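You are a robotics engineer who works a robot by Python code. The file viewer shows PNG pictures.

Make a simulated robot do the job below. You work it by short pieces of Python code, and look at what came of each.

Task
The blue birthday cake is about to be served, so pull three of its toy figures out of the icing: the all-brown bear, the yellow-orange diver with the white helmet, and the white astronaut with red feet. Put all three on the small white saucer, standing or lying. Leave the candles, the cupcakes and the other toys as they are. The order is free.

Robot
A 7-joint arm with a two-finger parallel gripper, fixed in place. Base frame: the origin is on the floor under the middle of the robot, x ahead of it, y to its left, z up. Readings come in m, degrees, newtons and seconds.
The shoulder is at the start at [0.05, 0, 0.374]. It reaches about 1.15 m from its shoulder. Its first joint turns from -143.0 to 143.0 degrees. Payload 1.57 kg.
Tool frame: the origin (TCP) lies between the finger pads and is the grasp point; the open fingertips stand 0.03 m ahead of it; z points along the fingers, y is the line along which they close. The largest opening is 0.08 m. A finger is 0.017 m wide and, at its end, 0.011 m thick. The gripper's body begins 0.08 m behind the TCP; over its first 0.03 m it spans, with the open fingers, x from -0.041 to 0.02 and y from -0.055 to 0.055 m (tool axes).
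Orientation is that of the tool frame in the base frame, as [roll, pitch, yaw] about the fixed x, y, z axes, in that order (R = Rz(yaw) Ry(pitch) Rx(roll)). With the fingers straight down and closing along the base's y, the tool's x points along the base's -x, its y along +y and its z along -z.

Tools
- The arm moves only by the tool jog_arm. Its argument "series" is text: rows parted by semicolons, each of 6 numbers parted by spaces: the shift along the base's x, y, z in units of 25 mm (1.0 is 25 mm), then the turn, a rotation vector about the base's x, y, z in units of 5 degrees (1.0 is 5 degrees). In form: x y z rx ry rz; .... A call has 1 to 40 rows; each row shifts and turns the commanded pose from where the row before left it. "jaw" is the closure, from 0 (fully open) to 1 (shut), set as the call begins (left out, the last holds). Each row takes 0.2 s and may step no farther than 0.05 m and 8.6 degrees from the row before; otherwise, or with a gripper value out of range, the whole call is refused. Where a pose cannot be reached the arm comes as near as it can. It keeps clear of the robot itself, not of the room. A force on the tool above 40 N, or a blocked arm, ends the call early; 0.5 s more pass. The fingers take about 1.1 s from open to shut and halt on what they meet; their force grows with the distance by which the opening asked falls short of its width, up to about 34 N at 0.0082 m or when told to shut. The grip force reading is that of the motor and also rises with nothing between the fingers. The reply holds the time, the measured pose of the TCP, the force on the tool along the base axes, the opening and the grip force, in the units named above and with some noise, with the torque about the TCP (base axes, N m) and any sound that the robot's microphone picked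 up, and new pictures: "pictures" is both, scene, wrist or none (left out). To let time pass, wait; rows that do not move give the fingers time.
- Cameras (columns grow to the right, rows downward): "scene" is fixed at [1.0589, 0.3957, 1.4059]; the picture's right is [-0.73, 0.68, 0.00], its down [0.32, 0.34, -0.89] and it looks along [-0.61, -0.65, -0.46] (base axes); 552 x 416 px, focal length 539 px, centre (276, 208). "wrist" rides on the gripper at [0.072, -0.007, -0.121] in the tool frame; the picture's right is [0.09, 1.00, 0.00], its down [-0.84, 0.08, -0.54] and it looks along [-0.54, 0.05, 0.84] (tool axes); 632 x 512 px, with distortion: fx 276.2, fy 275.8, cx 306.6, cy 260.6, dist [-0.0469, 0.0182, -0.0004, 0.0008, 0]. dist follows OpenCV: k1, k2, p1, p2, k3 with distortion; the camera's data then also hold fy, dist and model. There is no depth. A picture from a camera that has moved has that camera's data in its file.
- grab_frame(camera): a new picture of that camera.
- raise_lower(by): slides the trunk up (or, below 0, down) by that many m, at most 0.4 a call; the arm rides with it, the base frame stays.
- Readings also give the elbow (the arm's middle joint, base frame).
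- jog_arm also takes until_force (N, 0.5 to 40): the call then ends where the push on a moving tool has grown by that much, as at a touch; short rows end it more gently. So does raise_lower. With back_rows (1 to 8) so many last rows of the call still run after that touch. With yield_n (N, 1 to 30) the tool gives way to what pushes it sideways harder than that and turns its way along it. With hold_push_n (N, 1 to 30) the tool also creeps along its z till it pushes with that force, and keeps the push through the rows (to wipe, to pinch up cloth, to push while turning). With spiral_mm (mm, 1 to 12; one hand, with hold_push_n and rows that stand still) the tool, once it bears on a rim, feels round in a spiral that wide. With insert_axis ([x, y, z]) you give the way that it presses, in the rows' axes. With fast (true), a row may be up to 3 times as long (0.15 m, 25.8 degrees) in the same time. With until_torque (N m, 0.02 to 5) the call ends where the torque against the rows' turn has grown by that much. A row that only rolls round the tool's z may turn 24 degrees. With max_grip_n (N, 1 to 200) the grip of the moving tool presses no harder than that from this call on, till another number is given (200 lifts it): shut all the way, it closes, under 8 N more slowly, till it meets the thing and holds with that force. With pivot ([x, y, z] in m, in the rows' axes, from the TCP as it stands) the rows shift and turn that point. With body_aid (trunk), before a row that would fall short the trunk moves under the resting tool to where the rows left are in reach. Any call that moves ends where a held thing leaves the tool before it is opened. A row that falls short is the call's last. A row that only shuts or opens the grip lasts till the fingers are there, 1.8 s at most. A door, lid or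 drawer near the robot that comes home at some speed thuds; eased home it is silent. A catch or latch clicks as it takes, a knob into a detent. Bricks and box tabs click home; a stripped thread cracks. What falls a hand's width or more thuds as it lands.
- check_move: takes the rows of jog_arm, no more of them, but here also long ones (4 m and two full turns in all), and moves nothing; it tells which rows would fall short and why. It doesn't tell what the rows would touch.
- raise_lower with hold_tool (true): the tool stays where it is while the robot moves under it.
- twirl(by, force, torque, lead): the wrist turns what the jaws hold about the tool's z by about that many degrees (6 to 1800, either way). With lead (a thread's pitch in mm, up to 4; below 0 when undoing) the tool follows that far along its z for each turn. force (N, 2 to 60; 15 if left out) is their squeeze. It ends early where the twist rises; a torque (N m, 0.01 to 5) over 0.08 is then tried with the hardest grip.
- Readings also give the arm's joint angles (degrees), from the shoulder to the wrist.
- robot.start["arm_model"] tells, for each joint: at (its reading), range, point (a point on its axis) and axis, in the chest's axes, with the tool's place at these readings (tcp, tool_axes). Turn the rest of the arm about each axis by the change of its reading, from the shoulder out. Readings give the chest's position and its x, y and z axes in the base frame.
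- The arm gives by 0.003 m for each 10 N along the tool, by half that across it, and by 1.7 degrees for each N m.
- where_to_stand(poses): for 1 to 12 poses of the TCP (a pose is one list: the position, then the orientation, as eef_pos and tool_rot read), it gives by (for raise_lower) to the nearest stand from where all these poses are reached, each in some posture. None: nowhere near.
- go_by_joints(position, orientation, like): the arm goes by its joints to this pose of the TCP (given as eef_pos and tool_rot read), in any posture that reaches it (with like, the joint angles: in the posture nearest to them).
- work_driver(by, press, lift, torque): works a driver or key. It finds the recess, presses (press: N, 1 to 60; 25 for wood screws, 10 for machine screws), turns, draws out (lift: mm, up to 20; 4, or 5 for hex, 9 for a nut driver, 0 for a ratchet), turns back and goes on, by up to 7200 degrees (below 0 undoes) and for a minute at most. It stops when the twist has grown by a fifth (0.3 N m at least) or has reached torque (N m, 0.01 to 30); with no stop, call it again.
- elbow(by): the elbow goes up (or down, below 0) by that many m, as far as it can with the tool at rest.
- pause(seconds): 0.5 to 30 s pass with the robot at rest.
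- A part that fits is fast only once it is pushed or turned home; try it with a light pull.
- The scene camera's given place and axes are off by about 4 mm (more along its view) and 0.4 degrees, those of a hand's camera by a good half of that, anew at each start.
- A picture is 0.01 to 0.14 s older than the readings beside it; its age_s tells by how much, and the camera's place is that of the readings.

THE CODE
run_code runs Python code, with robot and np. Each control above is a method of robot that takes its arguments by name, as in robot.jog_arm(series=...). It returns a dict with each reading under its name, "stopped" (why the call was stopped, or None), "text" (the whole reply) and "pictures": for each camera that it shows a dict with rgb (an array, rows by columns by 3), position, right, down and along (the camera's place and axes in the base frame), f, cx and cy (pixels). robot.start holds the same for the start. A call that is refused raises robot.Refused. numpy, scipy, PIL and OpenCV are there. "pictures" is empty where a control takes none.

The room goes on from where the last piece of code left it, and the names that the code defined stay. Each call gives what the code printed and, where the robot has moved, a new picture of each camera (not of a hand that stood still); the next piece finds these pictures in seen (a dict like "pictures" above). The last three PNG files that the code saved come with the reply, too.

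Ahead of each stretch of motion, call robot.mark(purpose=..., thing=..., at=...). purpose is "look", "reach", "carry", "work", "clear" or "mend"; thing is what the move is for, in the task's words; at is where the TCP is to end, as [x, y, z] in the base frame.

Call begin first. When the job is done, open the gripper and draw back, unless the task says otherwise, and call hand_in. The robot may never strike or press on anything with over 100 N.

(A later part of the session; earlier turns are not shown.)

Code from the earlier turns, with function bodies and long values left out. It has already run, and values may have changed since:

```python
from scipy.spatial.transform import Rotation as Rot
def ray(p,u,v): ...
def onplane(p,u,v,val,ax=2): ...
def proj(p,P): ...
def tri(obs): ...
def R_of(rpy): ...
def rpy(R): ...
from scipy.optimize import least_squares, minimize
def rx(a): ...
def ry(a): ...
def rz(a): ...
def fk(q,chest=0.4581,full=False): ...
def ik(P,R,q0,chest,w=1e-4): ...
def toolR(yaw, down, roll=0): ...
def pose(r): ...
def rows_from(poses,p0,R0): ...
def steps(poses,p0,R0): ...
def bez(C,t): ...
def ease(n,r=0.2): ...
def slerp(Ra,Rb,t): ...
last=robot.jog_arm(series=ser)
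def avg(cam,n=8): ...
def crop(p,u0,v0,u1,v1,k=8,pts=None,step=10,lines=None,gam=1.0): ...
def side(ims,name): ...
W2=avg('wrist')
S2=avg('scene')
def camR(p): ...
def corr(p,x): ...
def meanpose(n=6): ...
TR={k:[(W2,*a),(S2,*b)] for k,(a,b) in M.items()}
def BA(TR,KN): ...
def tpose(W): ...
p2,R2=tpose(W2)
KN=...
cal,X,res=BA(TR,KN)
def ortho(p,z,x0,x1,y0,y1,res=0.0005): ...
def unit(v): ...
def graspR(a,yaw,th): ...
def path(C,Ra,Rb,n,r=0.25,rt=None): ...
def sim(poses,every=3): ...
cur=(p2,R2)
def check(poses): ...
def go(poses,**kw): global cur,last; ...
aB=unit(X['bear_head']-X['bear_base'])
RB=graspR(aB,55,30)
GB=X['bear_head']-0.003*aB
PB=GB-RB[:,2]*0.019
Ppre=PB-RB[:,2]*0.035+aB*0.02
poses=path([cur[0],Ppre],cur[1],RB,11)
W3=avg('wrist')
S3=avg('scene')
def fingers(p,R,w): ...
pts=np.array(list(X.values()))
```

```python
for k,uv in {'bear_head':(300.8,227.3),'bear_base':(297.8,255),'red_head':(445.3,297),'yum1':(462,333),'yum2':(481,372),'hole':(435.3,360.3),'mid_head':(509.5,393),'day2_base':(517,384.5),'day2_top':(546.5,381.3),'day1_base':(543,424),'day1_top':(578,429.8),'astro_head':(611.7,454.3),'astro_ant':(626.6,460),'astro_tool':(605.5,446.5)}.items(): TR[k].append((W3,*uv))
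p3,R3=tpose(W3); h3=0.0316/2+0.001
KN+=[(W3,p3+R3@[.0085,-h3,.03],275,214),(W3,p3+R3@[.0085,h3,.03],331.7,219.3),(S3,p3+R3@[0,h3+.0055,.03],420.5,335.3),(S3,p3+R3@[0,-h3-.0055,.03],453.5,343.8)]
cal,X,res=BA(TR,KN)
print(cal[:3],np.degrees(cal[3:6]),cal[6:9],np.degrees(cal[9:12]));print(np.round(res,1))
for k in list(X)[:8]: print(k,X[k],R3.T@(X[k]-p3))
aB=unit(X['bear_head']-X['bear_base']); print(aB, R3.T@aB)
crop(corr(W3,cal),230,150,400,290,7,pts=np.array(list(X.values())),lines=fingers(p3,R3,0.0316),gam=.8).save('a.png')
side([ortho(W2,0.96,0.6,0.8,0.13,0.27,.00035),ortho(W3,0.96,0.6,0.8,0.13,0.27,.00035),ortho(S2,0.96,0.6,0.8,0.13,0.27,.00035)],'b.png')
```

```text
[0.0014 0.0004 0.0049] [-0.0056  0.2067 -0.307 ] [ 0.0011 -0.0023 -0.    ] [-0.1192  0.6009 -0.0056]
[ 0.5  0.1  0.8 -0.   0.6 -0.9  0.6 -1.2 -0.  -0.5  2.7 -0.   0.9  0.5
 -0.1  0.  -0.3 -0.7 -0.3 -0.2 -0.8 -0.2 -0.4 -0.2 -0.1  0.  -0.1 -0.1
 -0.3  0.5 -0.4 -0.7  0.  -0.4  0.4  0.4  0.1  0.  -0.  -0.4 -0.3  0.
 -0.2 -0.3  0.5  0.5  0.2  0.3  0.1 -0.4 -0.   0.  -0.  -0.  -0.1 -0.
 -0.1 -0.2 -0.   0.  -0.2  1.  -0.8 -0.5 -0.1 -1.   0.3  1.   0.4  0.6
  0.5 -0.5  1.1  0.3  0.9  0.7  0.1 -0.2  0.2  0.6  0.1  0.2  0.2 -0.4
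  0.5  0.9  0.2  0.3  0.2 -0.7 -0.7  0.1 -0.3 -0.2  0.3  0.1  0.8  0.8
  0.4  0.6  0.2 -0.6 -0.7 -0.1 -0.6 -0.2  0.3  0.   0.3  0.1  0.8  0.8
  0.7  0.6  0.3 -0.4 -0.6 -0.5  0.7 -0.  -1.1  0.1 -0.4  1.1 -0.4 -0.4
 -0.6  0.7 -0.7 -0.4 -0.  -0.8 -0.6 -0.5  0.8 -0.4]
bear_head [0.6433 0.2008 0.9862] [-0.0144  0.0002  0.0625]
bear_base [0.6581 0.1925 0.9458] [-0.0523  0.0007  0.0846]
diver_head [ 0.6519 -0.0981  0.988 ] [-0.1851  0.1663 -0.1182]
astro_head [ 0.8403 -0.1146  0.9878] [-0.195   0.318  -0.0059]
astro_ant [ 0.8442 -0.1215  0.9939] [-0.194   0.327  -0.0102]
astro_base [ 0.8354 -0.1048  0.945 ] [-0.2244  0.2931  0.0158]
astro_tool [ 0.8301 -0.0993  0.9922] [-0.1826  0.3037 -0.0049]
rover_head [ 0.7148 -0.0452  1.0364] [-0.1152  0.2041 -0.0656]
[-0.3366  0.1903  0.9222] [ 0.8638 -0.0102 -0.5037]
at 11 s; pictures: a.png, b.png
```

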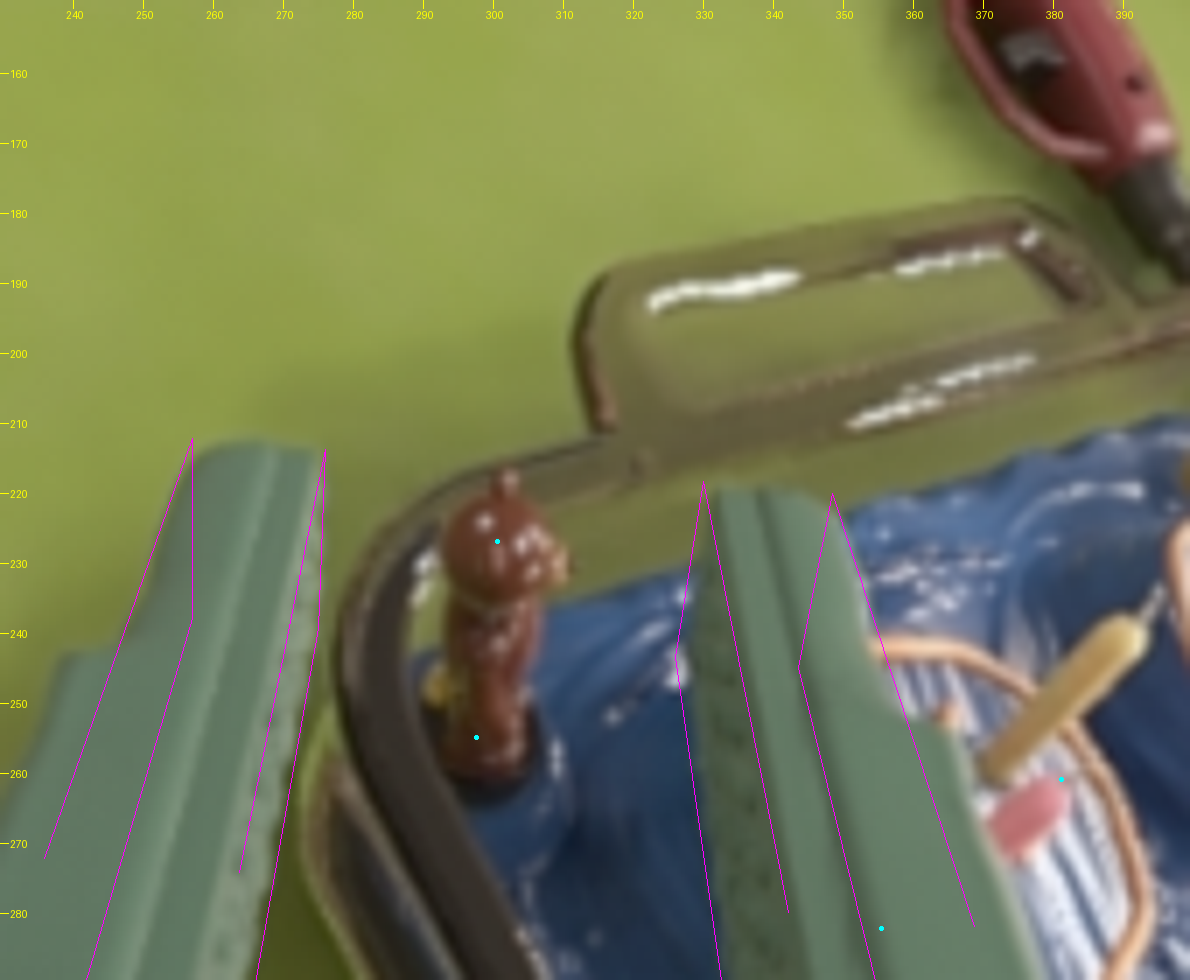

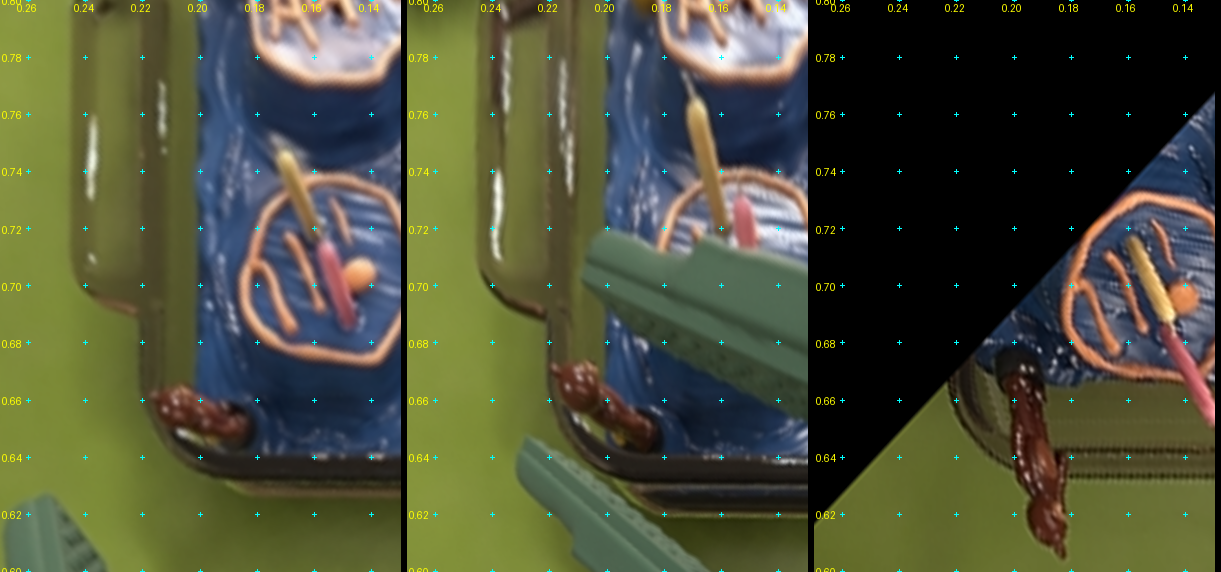

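```python
GB=X['bear_head']-0.0035*aB; PB=GB-RB[:,2]*0.019
print('lowest finger pts',[L[2] for L in fingers(PB,RB,0.032)])
off=(cur[0]-p3)*0.7
poses=path([cur[0],PB+off-RB[:,2]*0.02,PB+off],cur[1],RB,8)
go(poses)
W4=avg('wrist',5);S4=avg('scene',5)
p4,R4=tpose(W4);print(R4.T@(GB-p4))
side([crop(corr(W4,cal),250,190,360,290,8,pts=[X['bear_head'],X['bear_base']],gam=.8),crop(corr(S4,cal),385,316,480,416,8,pts=[X['bear_head']],gam=.8)],'a.png')
```

```text
lowest finger pts [array([0.6396, 0.2105, 0.9651]), array([0.6312, 0.2164, 0.9609]), array([0.6638, 0.1935, 0.9773]), array([0.6722, 0.1877, 0.9815])]
t: 12.9
eef_pos: [0.6325, 0.1898, 0.9915]
tool_rot: [139.1, -54.8, 90.1]
force: [-0.7, -0.2, 0.0]
moment: [-0.03, -0.01, -0.02]
width: 0.0316
gripper_force: 0.1
joint angles: [-5.7, 2.2, 2.8, 18.3, 40.5, 17.5, 103.3]
elbow: [0.2257, -0.0105, 1.0821]
joints allow a turn about the tool's z of: [70.0, -310.0]
trunk travel left (down, up): [-0.209, 0.001]
chest position: [0.0011, 0.0007, 0.573]
chest axes: [[1.0, 0.0, -0.0011], [0.0, 1.0, -0.0011], [0.0011, 0.0011, 1.0]]
aim [0.632  0.1895 0.9914] is [0.6324 0.1893 0.9915] rot err [0.1747 0.0931 0.0823]
[-0.0008  0.0002  0.0183]
at 13 s; pictures: scene, wrist, a.png
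```

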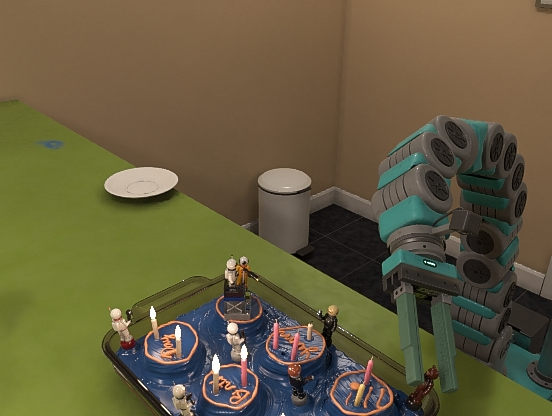

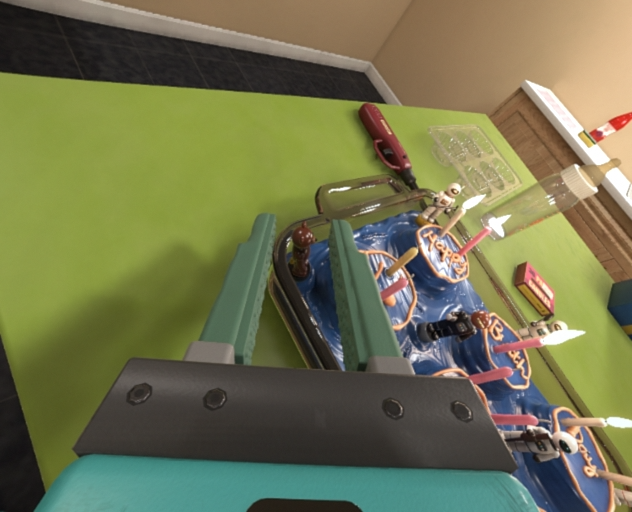

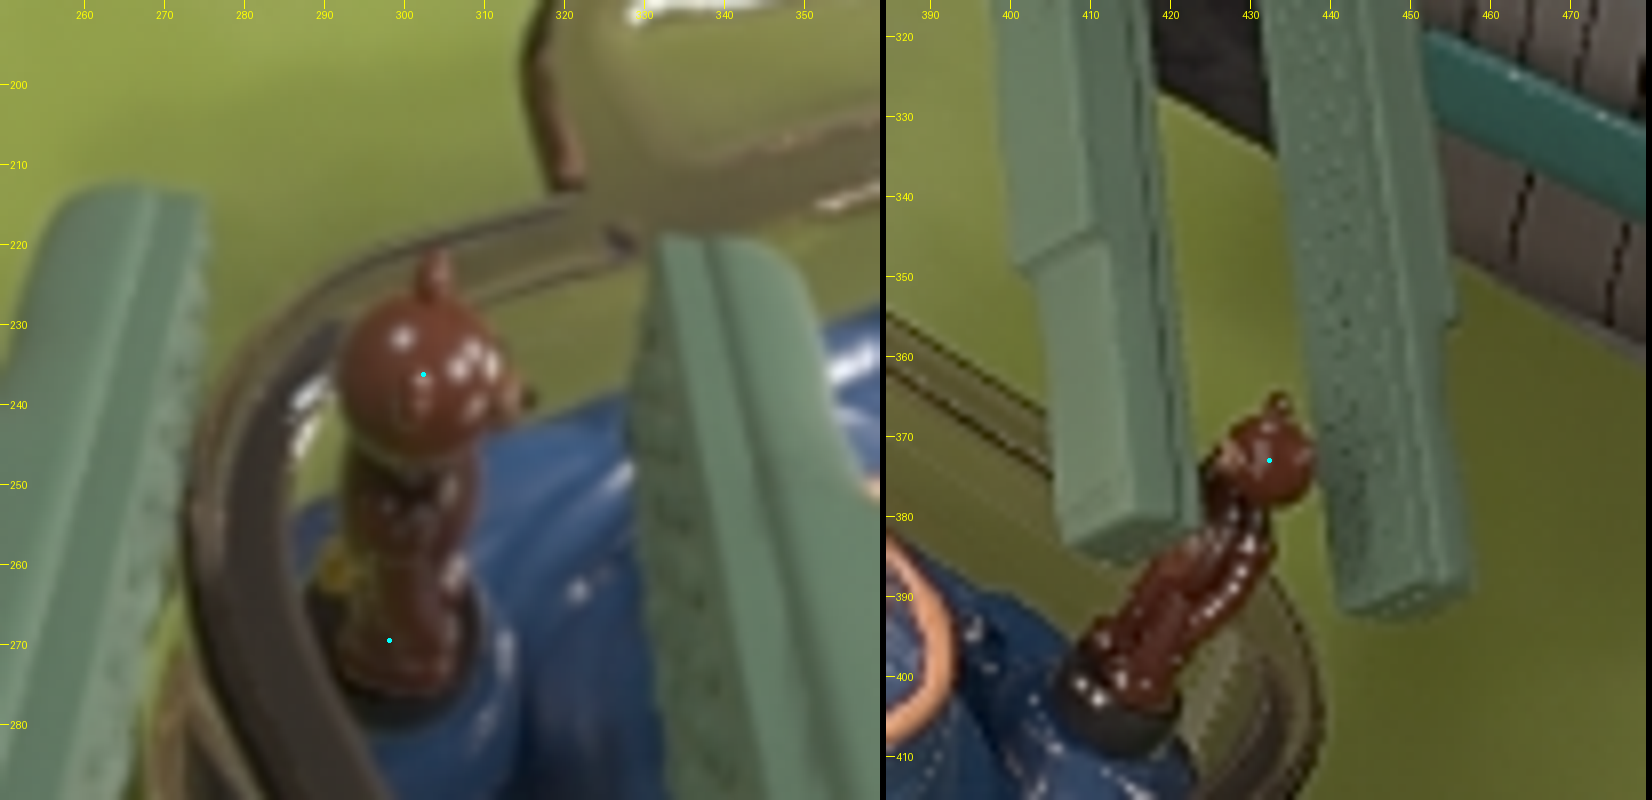

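```python
robot.mark(purpose='work',thing='all-brown bear',at=list(map(float,PB+aB*0.045)))
go([cur],jaw=1.0,max_grip_n=18)
W5=avg('wrist',4);S5=avg('scene',4)
side([crop(corr(W5,cal),250,190,360,290,8,pts=[X['bear_head'],X['bear_base']],gam=.8),crop(corr(S5,cal),385,316,480,416,8,pts=[X['bear_head']],gam=.8)],'a.png')
```

```text
t: 14.2
eef_pos: [0.6325, 0.1901, 0.9912]
tool_rot: [139.5, -54.5, 90.0]
force: [-0.2, 0.0, 0.6]
mean force: [0.03, -0.16, 0.08]
moment: [0.04, -0.04, -0.01]
width: 0.0111
gripper_force: 13.6
joint angles: [-5.5, 2.3, 2.6, 18.2, 40.5, 17.7, 103.6]
elbow: [0.2285, -0.0081, 1.0849]
joints allow a turn about the tool's z of: [70.0, -310.0]
trunk travel left (down, up): [-0.209, 0.001]
chest position: [0.0011, 0.0008, 0.573]
chest axes: [[1.0, 0.0, -0.0011], [0.0, 1.0, -0.0011], [0.0011, 0.0011, 1.0]]
aim [0.632  0.1895 0.9914] is [0.6315 0.1895 0.9908] rot err [-0.1259  0.4018 -0.0159]
at 14 s; pictures: scene, wrist, a.png
```

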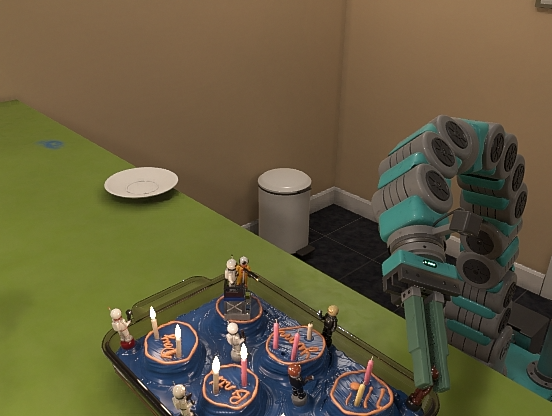

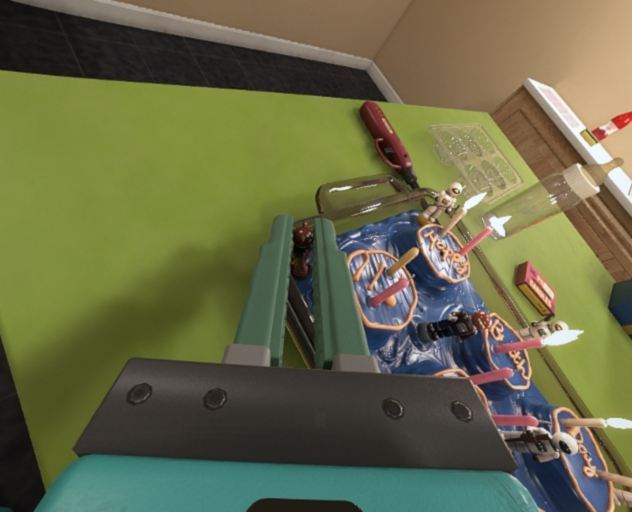

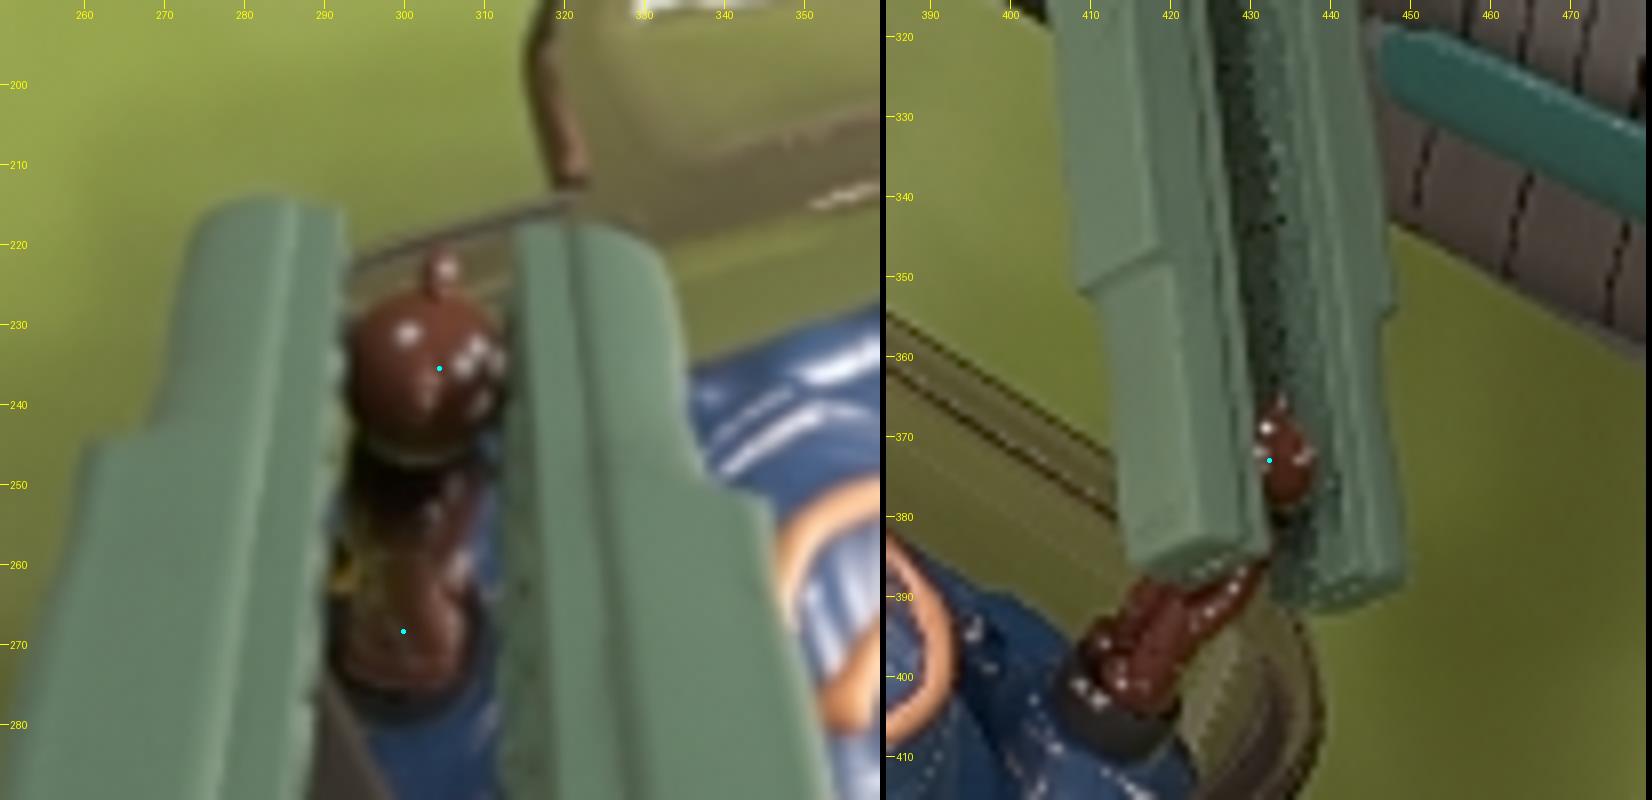

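```python
c=cur[0]
poses=path([c,c+aB*0.013,c+aB*0.013+[0,0,0.035]],cur[1],cur[1],10,r=0.4)
go(poses)
W5=avg('wrist',4);S5=avg('scene',4)
side([crop(corr(W5,cal),250,190,360,290,8,gam=.8),crop(corr(S5,cal),385,316,480,416,8,gam=.8)],'a.png')
```

```text
t: 16.6
eef_pos: [0.626, 0.1925, 1.037]
tool_rot: [139.4, -54.6, 90.0]
force: [0.9, 0.1, -0.2]
moment: [-0.02, 0.03, 0.0]
width: 0.011
gripper_force: 16.1
joint angles: [-3.2, 2.9, 1.0, 15.2, 40.5, 20.4, 110.2]
elbow: [0.2246, 0.0003, 1.0929]
joints allow a turn about the tool's z of: [60.0, -300.0]
trunk travel left (down, up): [-0.209, 0.001]
chest position: [0.0011, 0.0008, 0.573]
chest axes: [[1.0, 0.0, -0.0011], [0.0, 1.0, -0.0012], [0.0011, 0.0012, 1.0]]
aim [0.6276 0.192  1.0383] is [0.6262 0.1911 1.0382] rot err [0.0123 0.3323 0.0373]
at 17 s; pictures: scene, wrist, a.png
```

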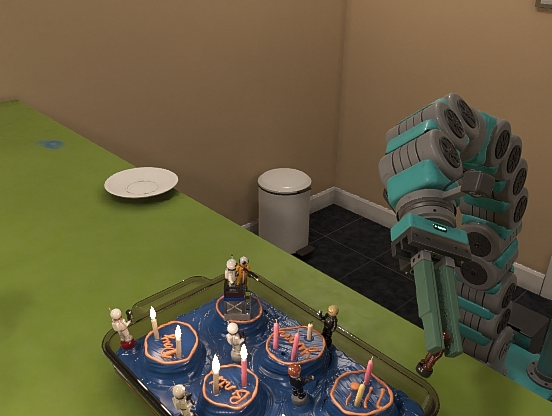

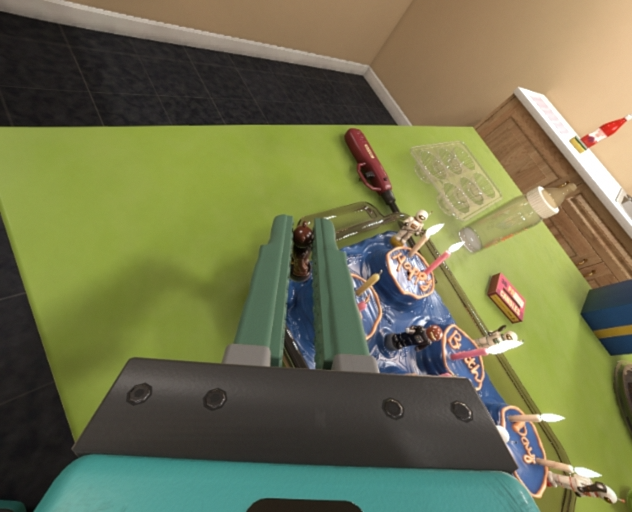

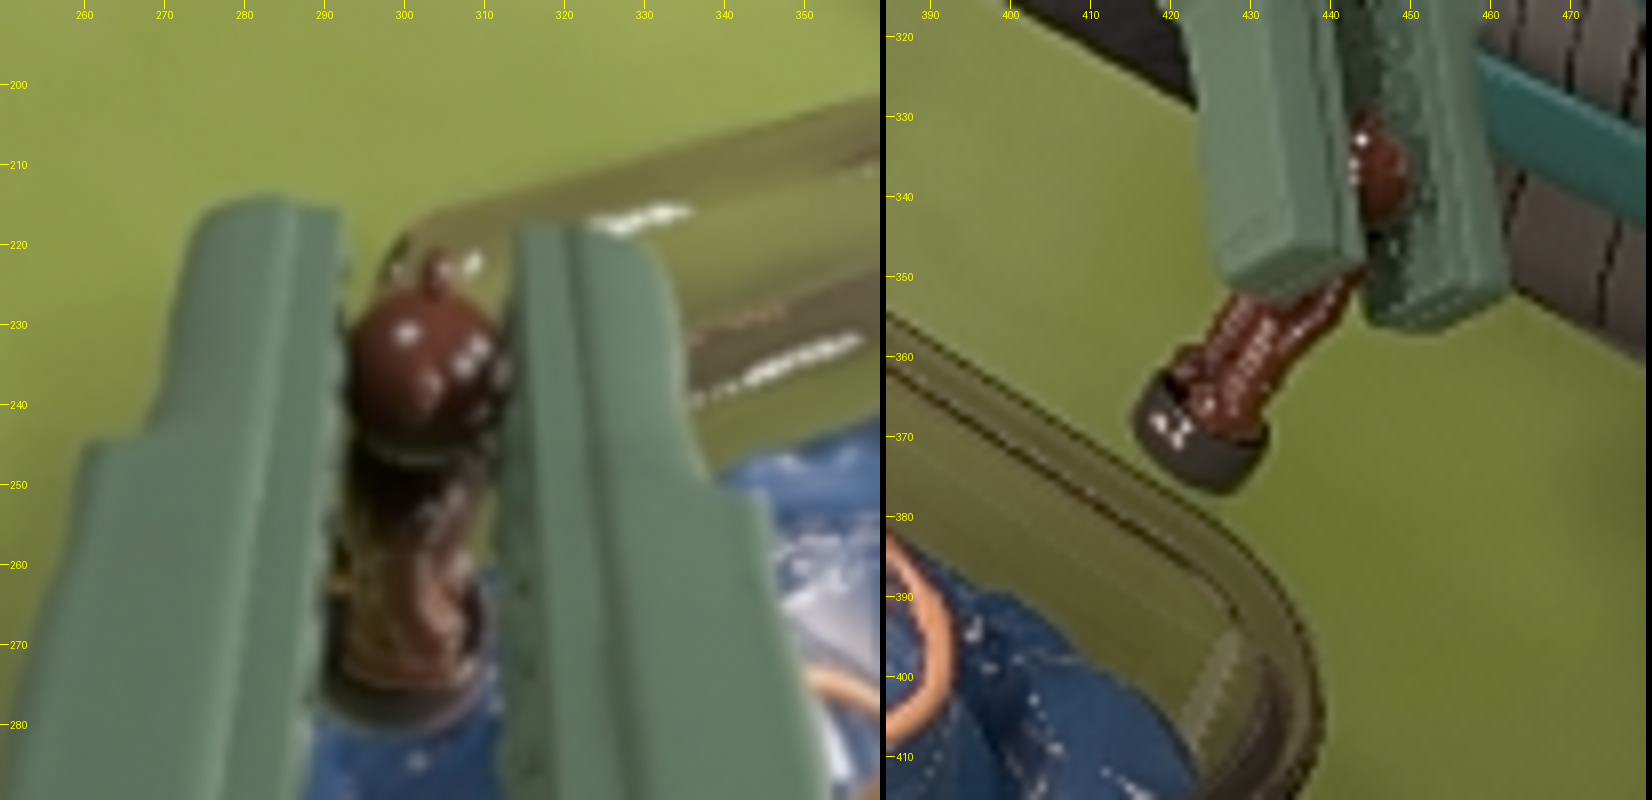

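```python
headT=R4.T@(X['bear_head']-p4); axT=R4.T@aB; footT=headT-0.047*axT; print(headT,axT,footT)
def uprightR(axT,yaw):
    hT=unit(np.array([0,0,1.])-axT*axT[2]); A=np.stack([hT,np.cross(axT,hT),axT],1)
    return rz(np.radians(yaw))@A.T
SC=np.array([0.558,-0.545,0.914]); YS=-30
hS=rz(np.radians(YS))[:,0]; lS=rz(np.radians(YS))[:,1]
RP=uprightR(axT,YS); spot=SC+0.008*hS-0.019*lS
PP=spot-RP@footT; Ph=PP+[0,0,0.035]
c=cur[0]
poses=path([c,[0.57,0.12,1.08],[0.60,-0.25,1.07],Ph+[0.0,0.0,0.07],Ph],cur[1],RP,28,r=0.25)
check(poses); sim(poses,2)
for p,R in poses[::2]: print(p+R@footT)
```

```text
[0.0022 0.0002 0.0165] [ 0.8649 -0.0088 -0.5019] [-0.0384  0.0006  0.0401]
[0.037 4.196] every row is in reach
0 [0.6262 0.19   1.0394] [ -3.   3.   1.  15.  41.  20. 110.] err 0.0000 0.0 links-counter 0.199
2 [0.617  0.1723 1.0462] [ -2.   2.   1.  16.  40.  20. 111.] err 0.0000 0.0 links-counter 0.205
4 [0.606  0.1324 1.0546] [  2.   1.   2.  16.  39.  20. 113.] err 0.0000 0.0 links-counter 0.212
6 [0.597  0.0699 1.0614] [  7.   0.   3.  17.  37.  20. 116.] err 0.0000 0.0 links-counter 0.219
8 [ 0.5904 -0.0038  1.0656] [ 13.  -0.   4.  17.  35.  20. 118.] err 0.0000 0.0 links-counter 0.225
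10 [ 0.5855 -0.0777  1.0676] [ 19.  -0.   5.  17.  33.  20. 121.] err 0.0000 0.0 links-counter 0.229
12 [ 0.5809 -0.1516  1.068 ] [ 25.   0.   5.  16.  31.  20. 124.] err 0.0000 0.0 links-counter 0.232
14 [ 0.5762 -0.2255  1.0669] [ 31.   2.   6.  15.  29.  21. 128.] err 0.0000 0.0 links-counter 0.234
16 [ 0.5709 -0.2994  1.0643] [ 36.   3.   6.  13.  27.  21. 133.] err 0.0000 0.0 links-counter 0.234
18 [ 0.5647 -0.3731  1.0597] [ 40.   5.   5.  11.  26.  22. 138.] err 0.0000 0.0 links-counter 0.233
20 [ 0.5573 -0.4464  1.0517] [ 44.   8.   5.   8.  24.  23. 145.] err 0.0000 0.0 links-counter 0.229
22 [ 0.5497 -0.5081  1.0393] [ 48.  10.   4.   6.  22.  24. 150.] err 0.0000 0.0 links-counter 0.221
24 [ 0.5441 -0.5462  1.0222] [ 50.  12.   4.   4.  20.  24. 154.] err 0.0000 0.0 links-counter 0.207
26 [ 0.5422 -0.5574  1.005 ] [ 50.  11.   4.   6.  19.  23. 155.] err 0.0000 0.0 links-counter 0.192
27 [ 0.5422 -0.5576  1.0024] [ 50.  11.   4.   6.  18.  22. 155.] err 0.0000 0.0 links-counter 0.190
[0.653  0.1923 0.9908]
[0.6436 0.1741 0.9975]
[0.6325 0.1331 1.0057]
[0.6229 0.0692 1.0123]
[ 0.6155 -0.0061  1.0161]
[ 0.6095 -0.0815  1.0177]
[ 0.6037 -0.1567  1.0176]
[ 0.5975 -0.2317  1.016 ]
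[ 0.5907 -0.3064  1.0129]
[ 0.5828 -0.3807  1.0077]
[ 0.5737 -0.4543  0.9992]
[ 0.5646 -0.5161  0.9863]
[ 0.5579 -0.5542  0.969 ]
[ 0.5555 -0.5653  0.9517]
at 17 s; pictures: scene, wrist
```

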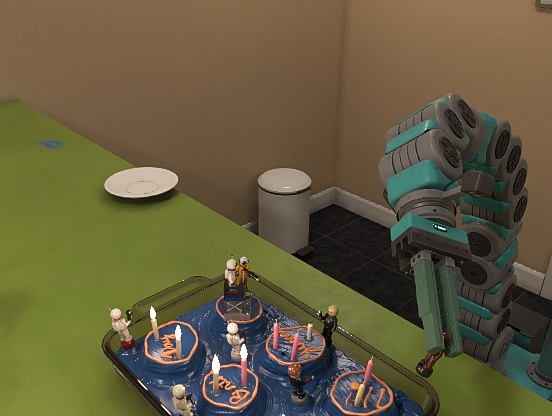

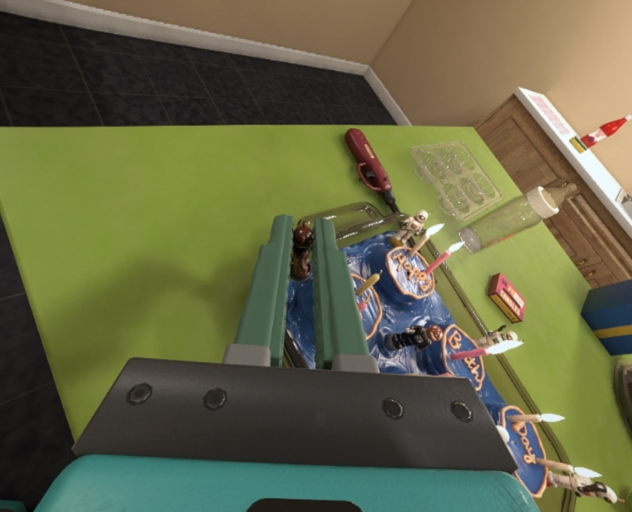

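```python
robot.mark(purpose='carry',thing='all-brown bear',at=list(map(float,PP)))
go(poses)
W6=avg('wrist',8);S6=avg('scene',8)
p6,R6=tpose(W6)
def circ(c,r,n=60): t=np.linspace(0,2*np.pi,n); return np.array(c)+r*np.c_[np.cos(t),np.sin(t),0*t]
crop(corr(W6,cal),160,170,420,380,5,pts=[p6+R6@headT,p6+R6@footT]).save('a.png')
crop(corr(S6,cal),95,110,200,210,10,pts=[p6+R6@headT,p6+R6@footT],lines=fingers(p6,R6,0.012)).save('b.png')
```

```text
t: 23.3
eef_pos: [0.5424, -0.558, 1.0013]
tool_rot: [-178.9, -59.8, -31.1]
force: [0.8, -0.3, -0.2]
moment: [0.0, -0.03, -0.03]
width: 0.011
gripper_force: 16.1
joint angles: [45.2, 11.2, 6.2, 5.7, 14.4, 22.7, 154.5]
elbow: [0.2184, -0.2651, 1.0367]
joints allow a turn about the tool's z of: [10.0, -320.0]
trunk travel left (down, up): [-0.209, 0.001]
chest position: [0.0016, -0.0013, 0.5733]
chest axes: [[1.0, 0.0, -0.001], [0.0, 1.0, 0.0013], [0.001, -0.0013, 1.0]]
aim [ 0.5422 -0.5576  1.0024] is [ 0.5432 -0.5577  1.0018] rot err [0.0891 0.0224 0.1484]
at 23 s; pictures: scene, wrist, a.png, b.png
```

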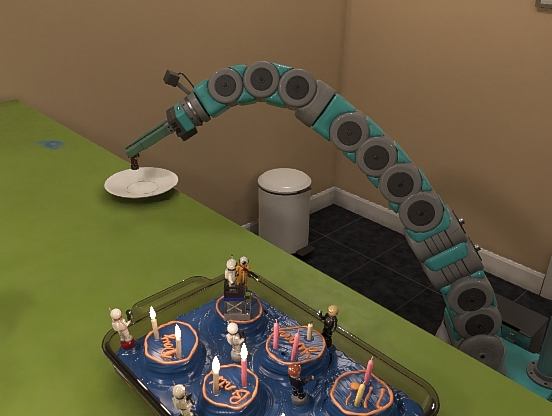

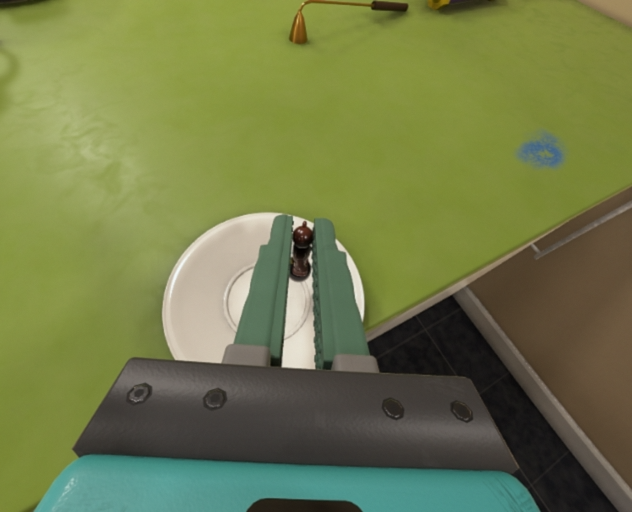

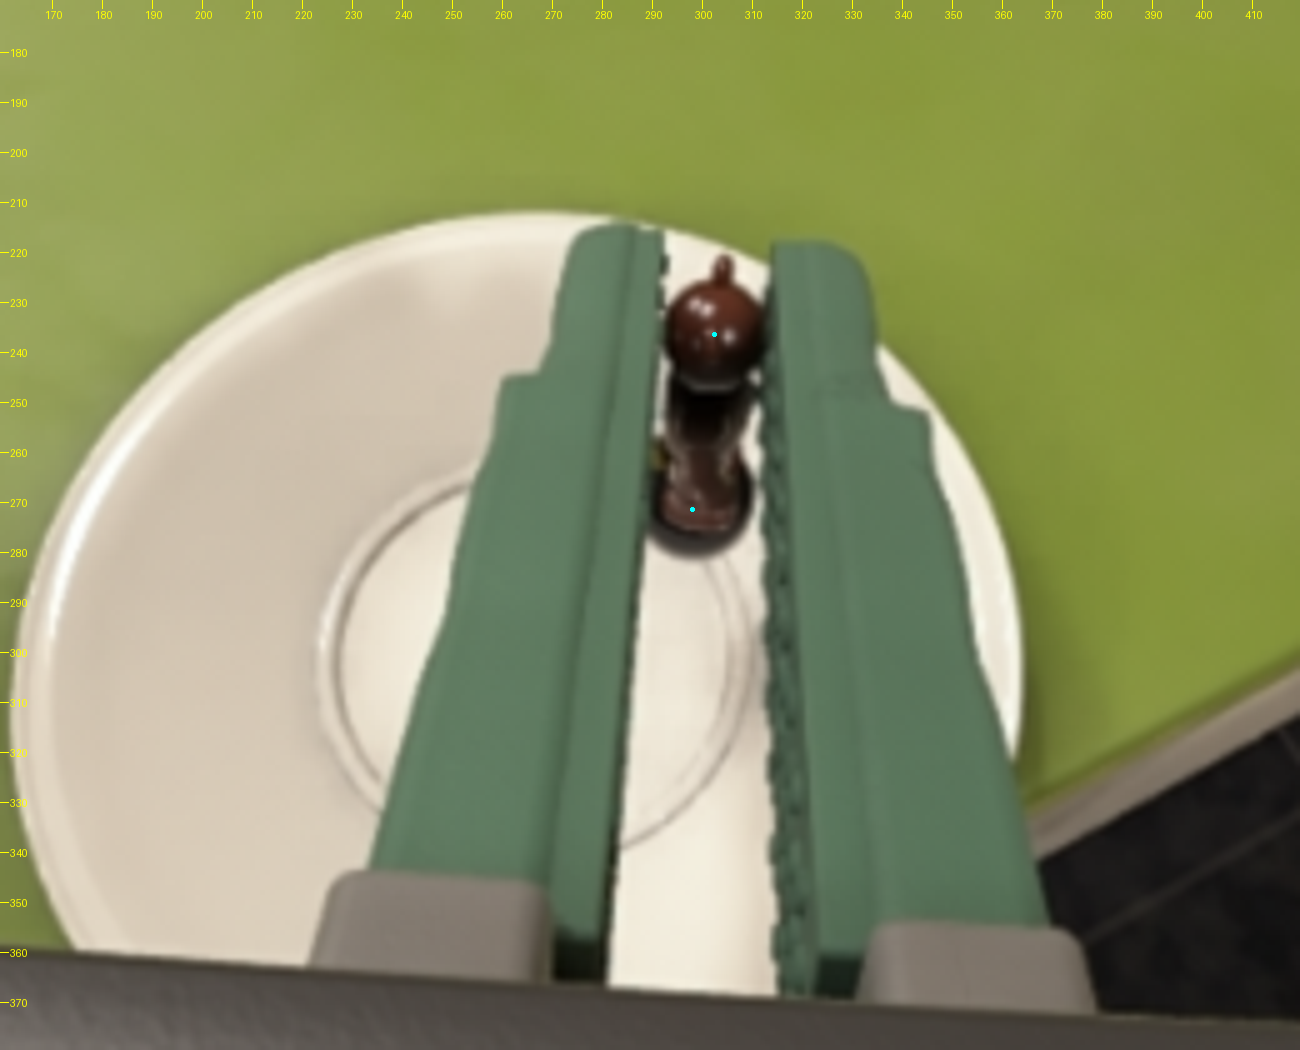

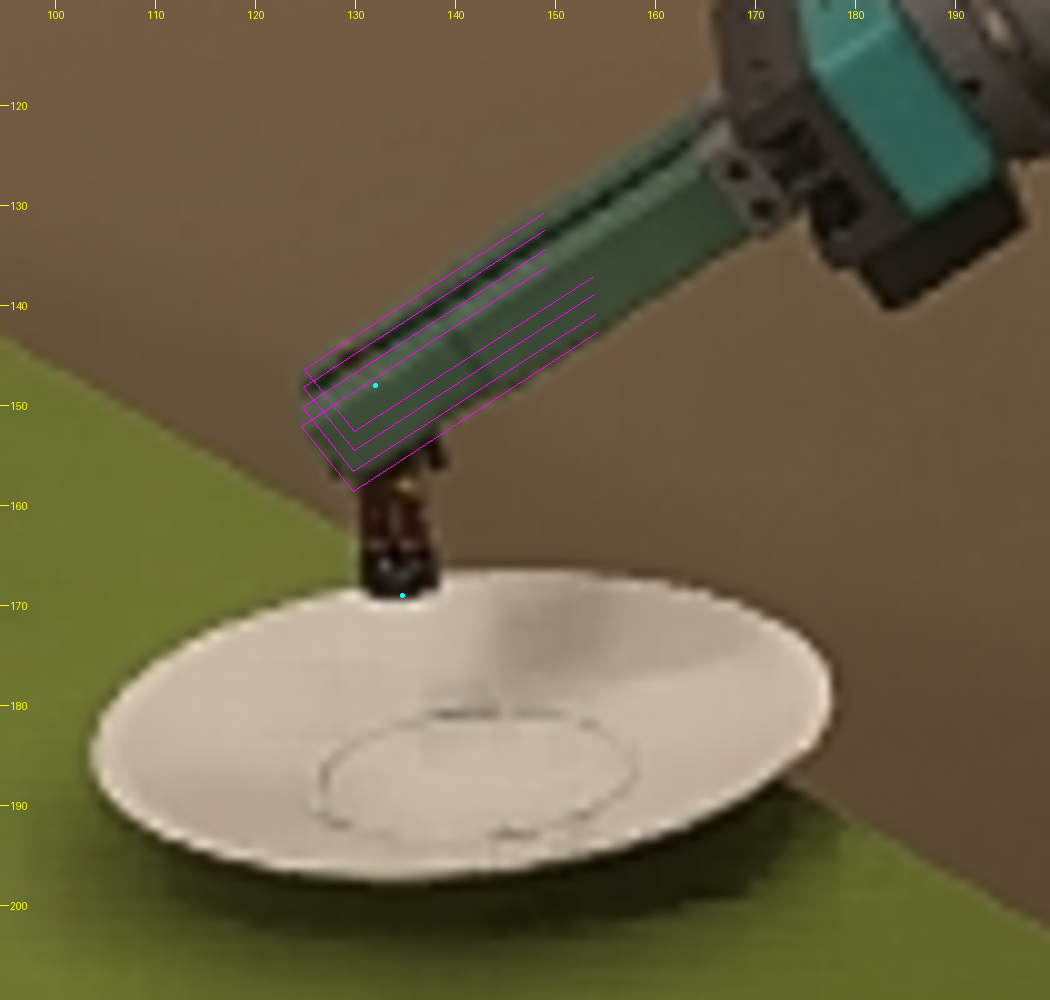

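```python
def fitc(obs,x0):
    def f(x):
        r=[]
        for p,uvs in obs:
            c=proj(corr(p,cal),circ(x[:3],x[3],2000))
            r+=[np.min(np.linalg.norm(c-uv,axis=1)) for uv in uvs]
        return r
    r=least_squares(f,x0,diff_step=1e-4); return r.x,np.round(r.fun,1)
rim,e=fitc([(W6,[(265,211.7),(220,221),(190,243),(170,273),(162,310),(174,358),(335,238),(357,271),(364,300),(362.5,320)]),(S6,[(103.5,185),(177.8,179),(147,166.5),(133,197.6),(115,173),(165,190.5),(168,170),(112,194)])],[0.558,-0.545,0.927,0.075]);print(rim,e)
well,e=fitc([(W6,[(223,300),(310,300),(284,339),(252,263),(235,330),(302,324)]),(S6,[(126.2,187),(158,186),(141,180.8),(145,193.3)])],[0.558,-0.545,0.914,0.033]);print(well,e)
inn=[onplane(corr(W6,cal),*uv,well[2]) for uv in [(253,267.5),(235,280),(228,300),(236,324),(305,300),(301,283)]]
print([np.linalg.norm(i[:2]-well[:2]) for i in inn])
print(tri([(corr(W6,cal),544,152),(corr(S6,cal),54,144.3)]))
side([ortho(W6,well[2],0.47,0.65,-0.64,-0.45,0.0003)],'a.png')
```

```text
[ 0.5587 -0.5406  0.9296  0.0745] [0.3 0.8 0.1 0.5 0.7 0.5 0.1 0.6 0.2 0.1 0.3 0.6 0.5 0.5 0.5 0.5 0.  0.2]
[ 0.5584 -0.541   0.9156  0.0341] [0.3 0.  0.4 0.2 0.4 0.1 0.6 0.3 0.3 0.4]
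[np.float64(0.02997771244075387), np.float64(0.03082858062821049), np.float64(0.03046699759674493), np.float64(0.03035903787114318), np.float64(0.030055801401761836), np.float64(0.030297579464116754)]
(array([ 0.5828, -0.9271,  0.9093]), [array([-0.9,  1.1]), array([-0.3, -0.4])])
at 23 s; pictures: a.png
```

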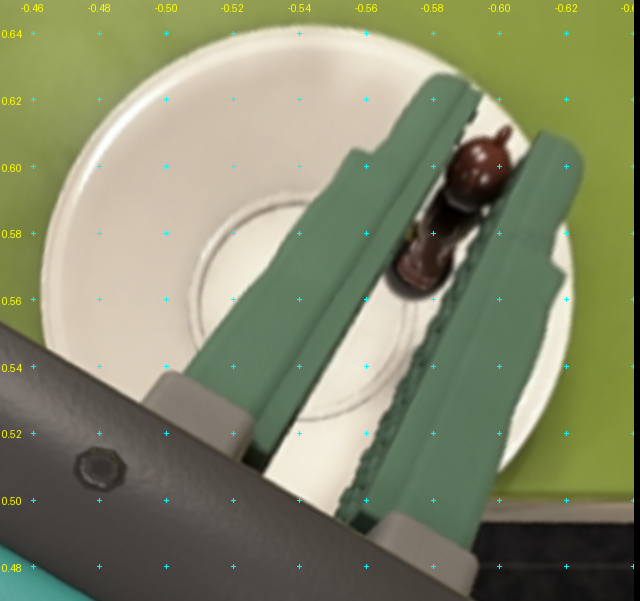

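```python
SC=np.array([0.5585,-0.541,0.914]); footT=headT-0.0445*axT
spot=SC+0.007*hS-0.0178*lS; PP=spot-RP@footT
off=(cur[0]-p6)*0.5; T=PP+off
poses=path([cur[0],T+[0,0,0.02],T+[0,0,0.003]],cur[1],RP,8,r=0.25)+[(T+[0,0,0.003-0.0008*i],RP) for i in range(1,10)]
robot.mark(purpose='carry',thing='all-brown bear',at=list(map(float,PP)))
go(poses,until_force=2.0)
W7=avg('wrist',4);S7=avg('scene',4); p7,R7=tpose(W7); print('foot',p7+R7@footT)
side([crop(corr(W7,cal),200,190,360,320,6,pts=[p7+R7@headT,p7+R7@footT]),crop(corr(S7,cal),95,130,190,210,9,pts=[p7+R7@headT,p7+R7@footT])],'a.png')
```

```text
t: 25.9
eef_pos: [0.5417, -0.552, 0.9682]
tool_rot: [-179.0, -59.8, -31.0]
force: [0.1, -0.3, 2.5]
moment: [0.0, -0.03, -0.03]
width: 0.011
gripper_force: 15.6
joint angles: [44.7, 9.4, 6.8, 9.8, 14.0, 19.1, 151.5]
elbow: [0.2043, -0.2574, 1.0396]
joints allow a turn about the tool's z of: [20.0, -320.0]
trunk travel left (down, up): [-0.208, 0.002]
chest position: [0.0014, -0.0011, 0.5733]
chest axes: [[1.0, 0.0001, -0.0008], [-0.0001, 1.0, 0.001], [0.0008, -0.001, 1.0]]
stopped in row 10: the force on the tool changed by as much as was asked; the commanded pose now lies on the row's line, as far along as the tool got
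aim [ 0.5419 -0.552   0.9609] is [ 0.5414 -0.5522  0.9675] rot err [ 0.0747 -0.0736  0.1626]
foot [ 0.5547 -0.56    0.9167]
at 26 s; pictures: scene, wrist, a.png
```

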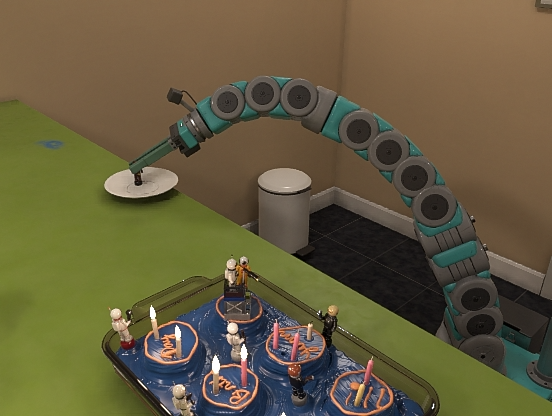

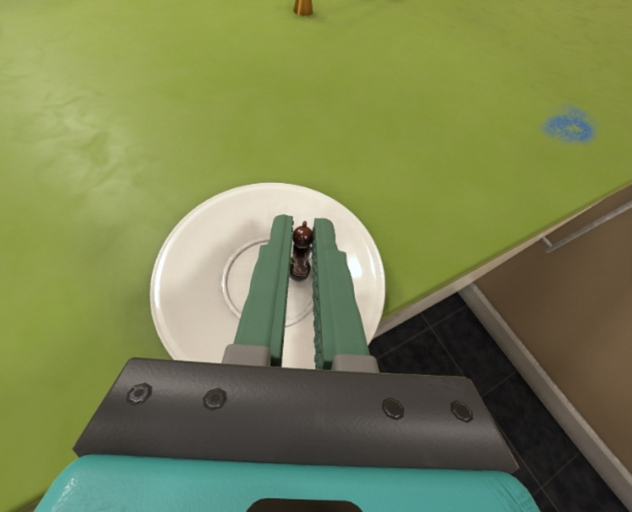

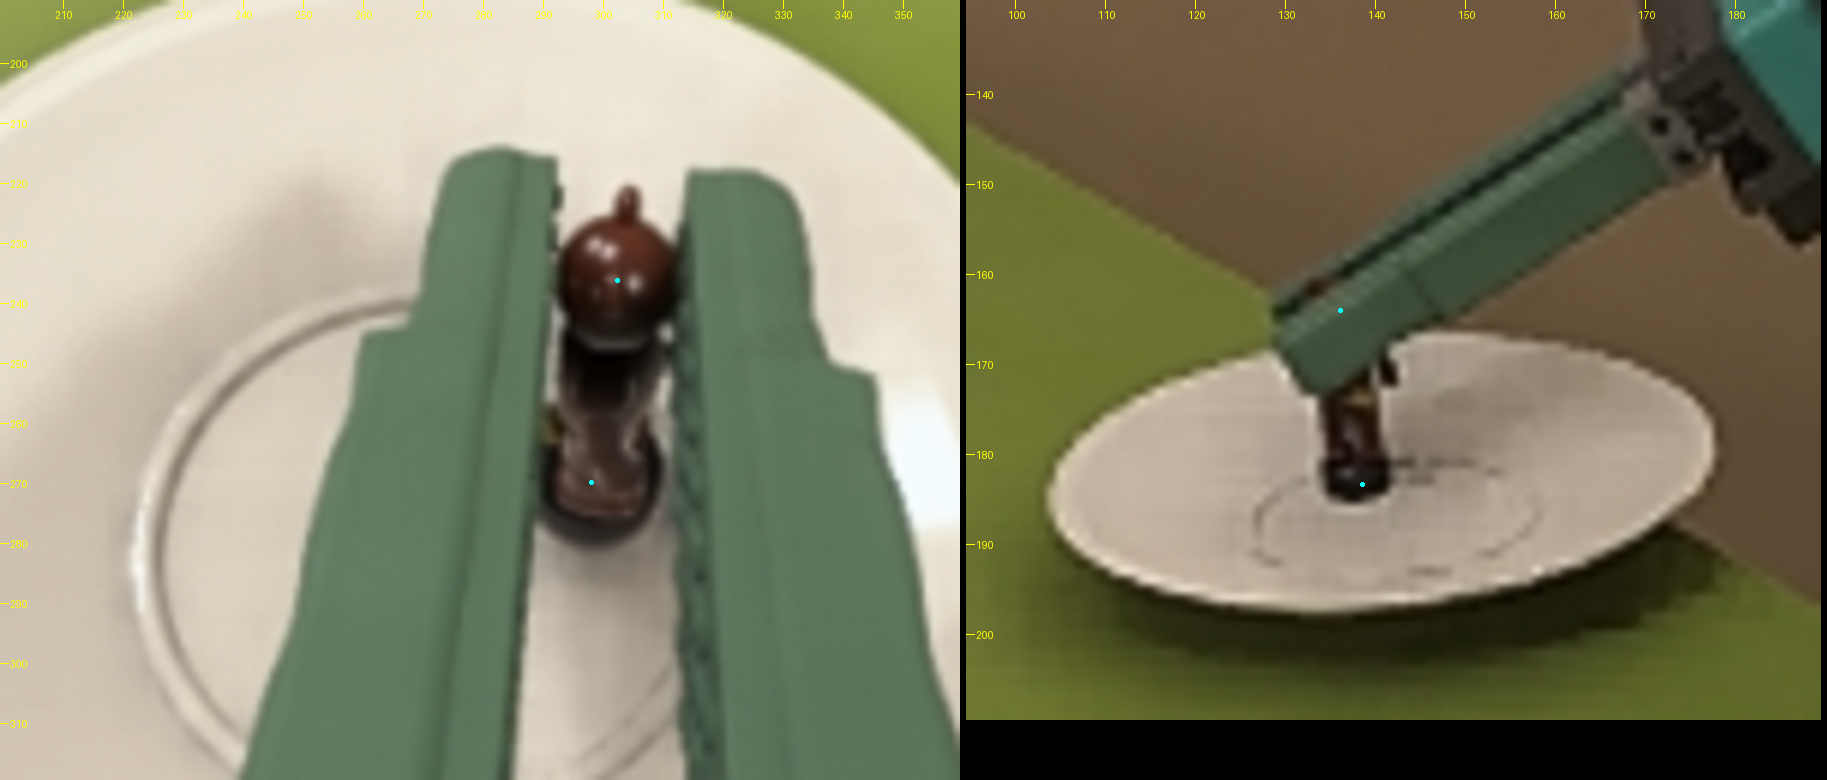

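```python
bear_spot=p7+R7@footT
db=onplane(corr(W2,cal),518.5,351.5,0.9455); print(db)
aD=unit(X['diver_head']-db); print(aD, proj(corr(S2,cal),[db,db+aD*0.015]))
RD=graspR(aD,50,30); GD=X['diver_head']-0.006*aD; PD=GD-RD[:,2]*0.019
Dpre=PD-RD[:,2]*0.035+aD*0.02
c=cur[0]
poses=path([c,c+[-0.015,0.008,0.085],[0.55,-0.42,1.06],Dpre-RD[:,2]*0.07,Dpre],cur[1],RD,24,r=0.25,rt=lambda e:np.clip((e-0.05)/0.95,0,1))
check(poses); sim(poses+[(PD,RD),(PD+aD*0.05,RD)],2); print(RD)
print([L[2] for L in fingers(PD,RD,0.036)])
```

```text
[ 0.6584 -0.0933  0.9455]
[-0.1503 -0.1116  0.9823] [[242.5759 288.2455]
 [242.7997 278.5899]]
[0.0256 4.733 ] every row is in reach
0 [ 0.541  -0.552   0.9696] [ 45.   9.   7.  10.  14.  19. 151.] err 0.0000 0.0 links-counter 0.161
2 [ 0.5386 -0.5479  0.986 ] [ 45.  10.   6.   9.  14.  20. 153.] err 0.0000 0.0 links-counter 0.177
4 [ 0.5372 -0.5274  1.0126] [ 45.  10.   7.   7.  19.  23. 149.] err 0.0000 0.0 links-counter 0.203
6 [ 0.5405 -0.4832  1.0331] [ 43.   9.   8.   7.  24.  25. 143.] err 0.0000 0.0 links-counter 0.221
8 [ 0.5465 -0.4332  1.0423] [ 40.   8.   9.   7.  27.  26. 137.] err 0.0000 0.0 links-counter 0.226
10 [ 0.5537 -0.3826  1.0456] [ 37.   8.  11.   8.  31.  27. 131.] err 0.0000 0.0 links-counter 0.224
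12 [ 0.5618 -0.332   1.0456] [ 34.   7.  12.   9.  33.  28. 126.] err 0.0000 0.0 links-counter 0.217
14 [ 0.5709 -0.2816  1.0432] [ 30.   7.  13.  10.  36.  29. 121.] err 0.0000 0.0 links-counter 0.206
16 [ 0.5815 -0.2317  1.0386] [ 27.   7.  13.  10.  39.  30. 117.] err 0.0000 0.0 links-counter 0.193
18 [ 0.5944 -0.1847  1.0319] [ 23.   7.  13.  10.  42.  31. 113.] err 0.0000 0.0 links-counter 0.180
20 [ 0.6066 -0.1536  1.0252] [ 21.   8.  13.  10.  45.  32. 110.] err 0.0000 0.0 links-counter 0.170
22 [ 0.6152 -0.1397  1.0205] [ 19.   9.  13.   9.  47.  33. 109.] err 0.0000 0.0 links-counter 0.164
24 [ 0.6411 -0.111   0.9884] [ 16.   8.  13.  11.  45.  30. 104.] err 0.0000 0.0 links-counter 0.132
25 [ 0.6336 -0.1165  1.0376] [ 18.   9.  12.   8.  50.  33. 113.] err 0.0000 0.0 links-counter 0.181
[[ 0.1828  0.7653  0.6172]
 [ 0.2826 -0.6422  0.7126]
 [ 0.9417  0.0441 -0.3337]]
[array([ 0.6443, -0.0804,  0.9696]), array([ 0.6359, -0.0734,  0.9691]), array([ 0.6719, -0.1035,  0.9712]), array([ 0.6803, -0.1106,  0.9717])]
at 26 s; pictures: scene, wrist
```

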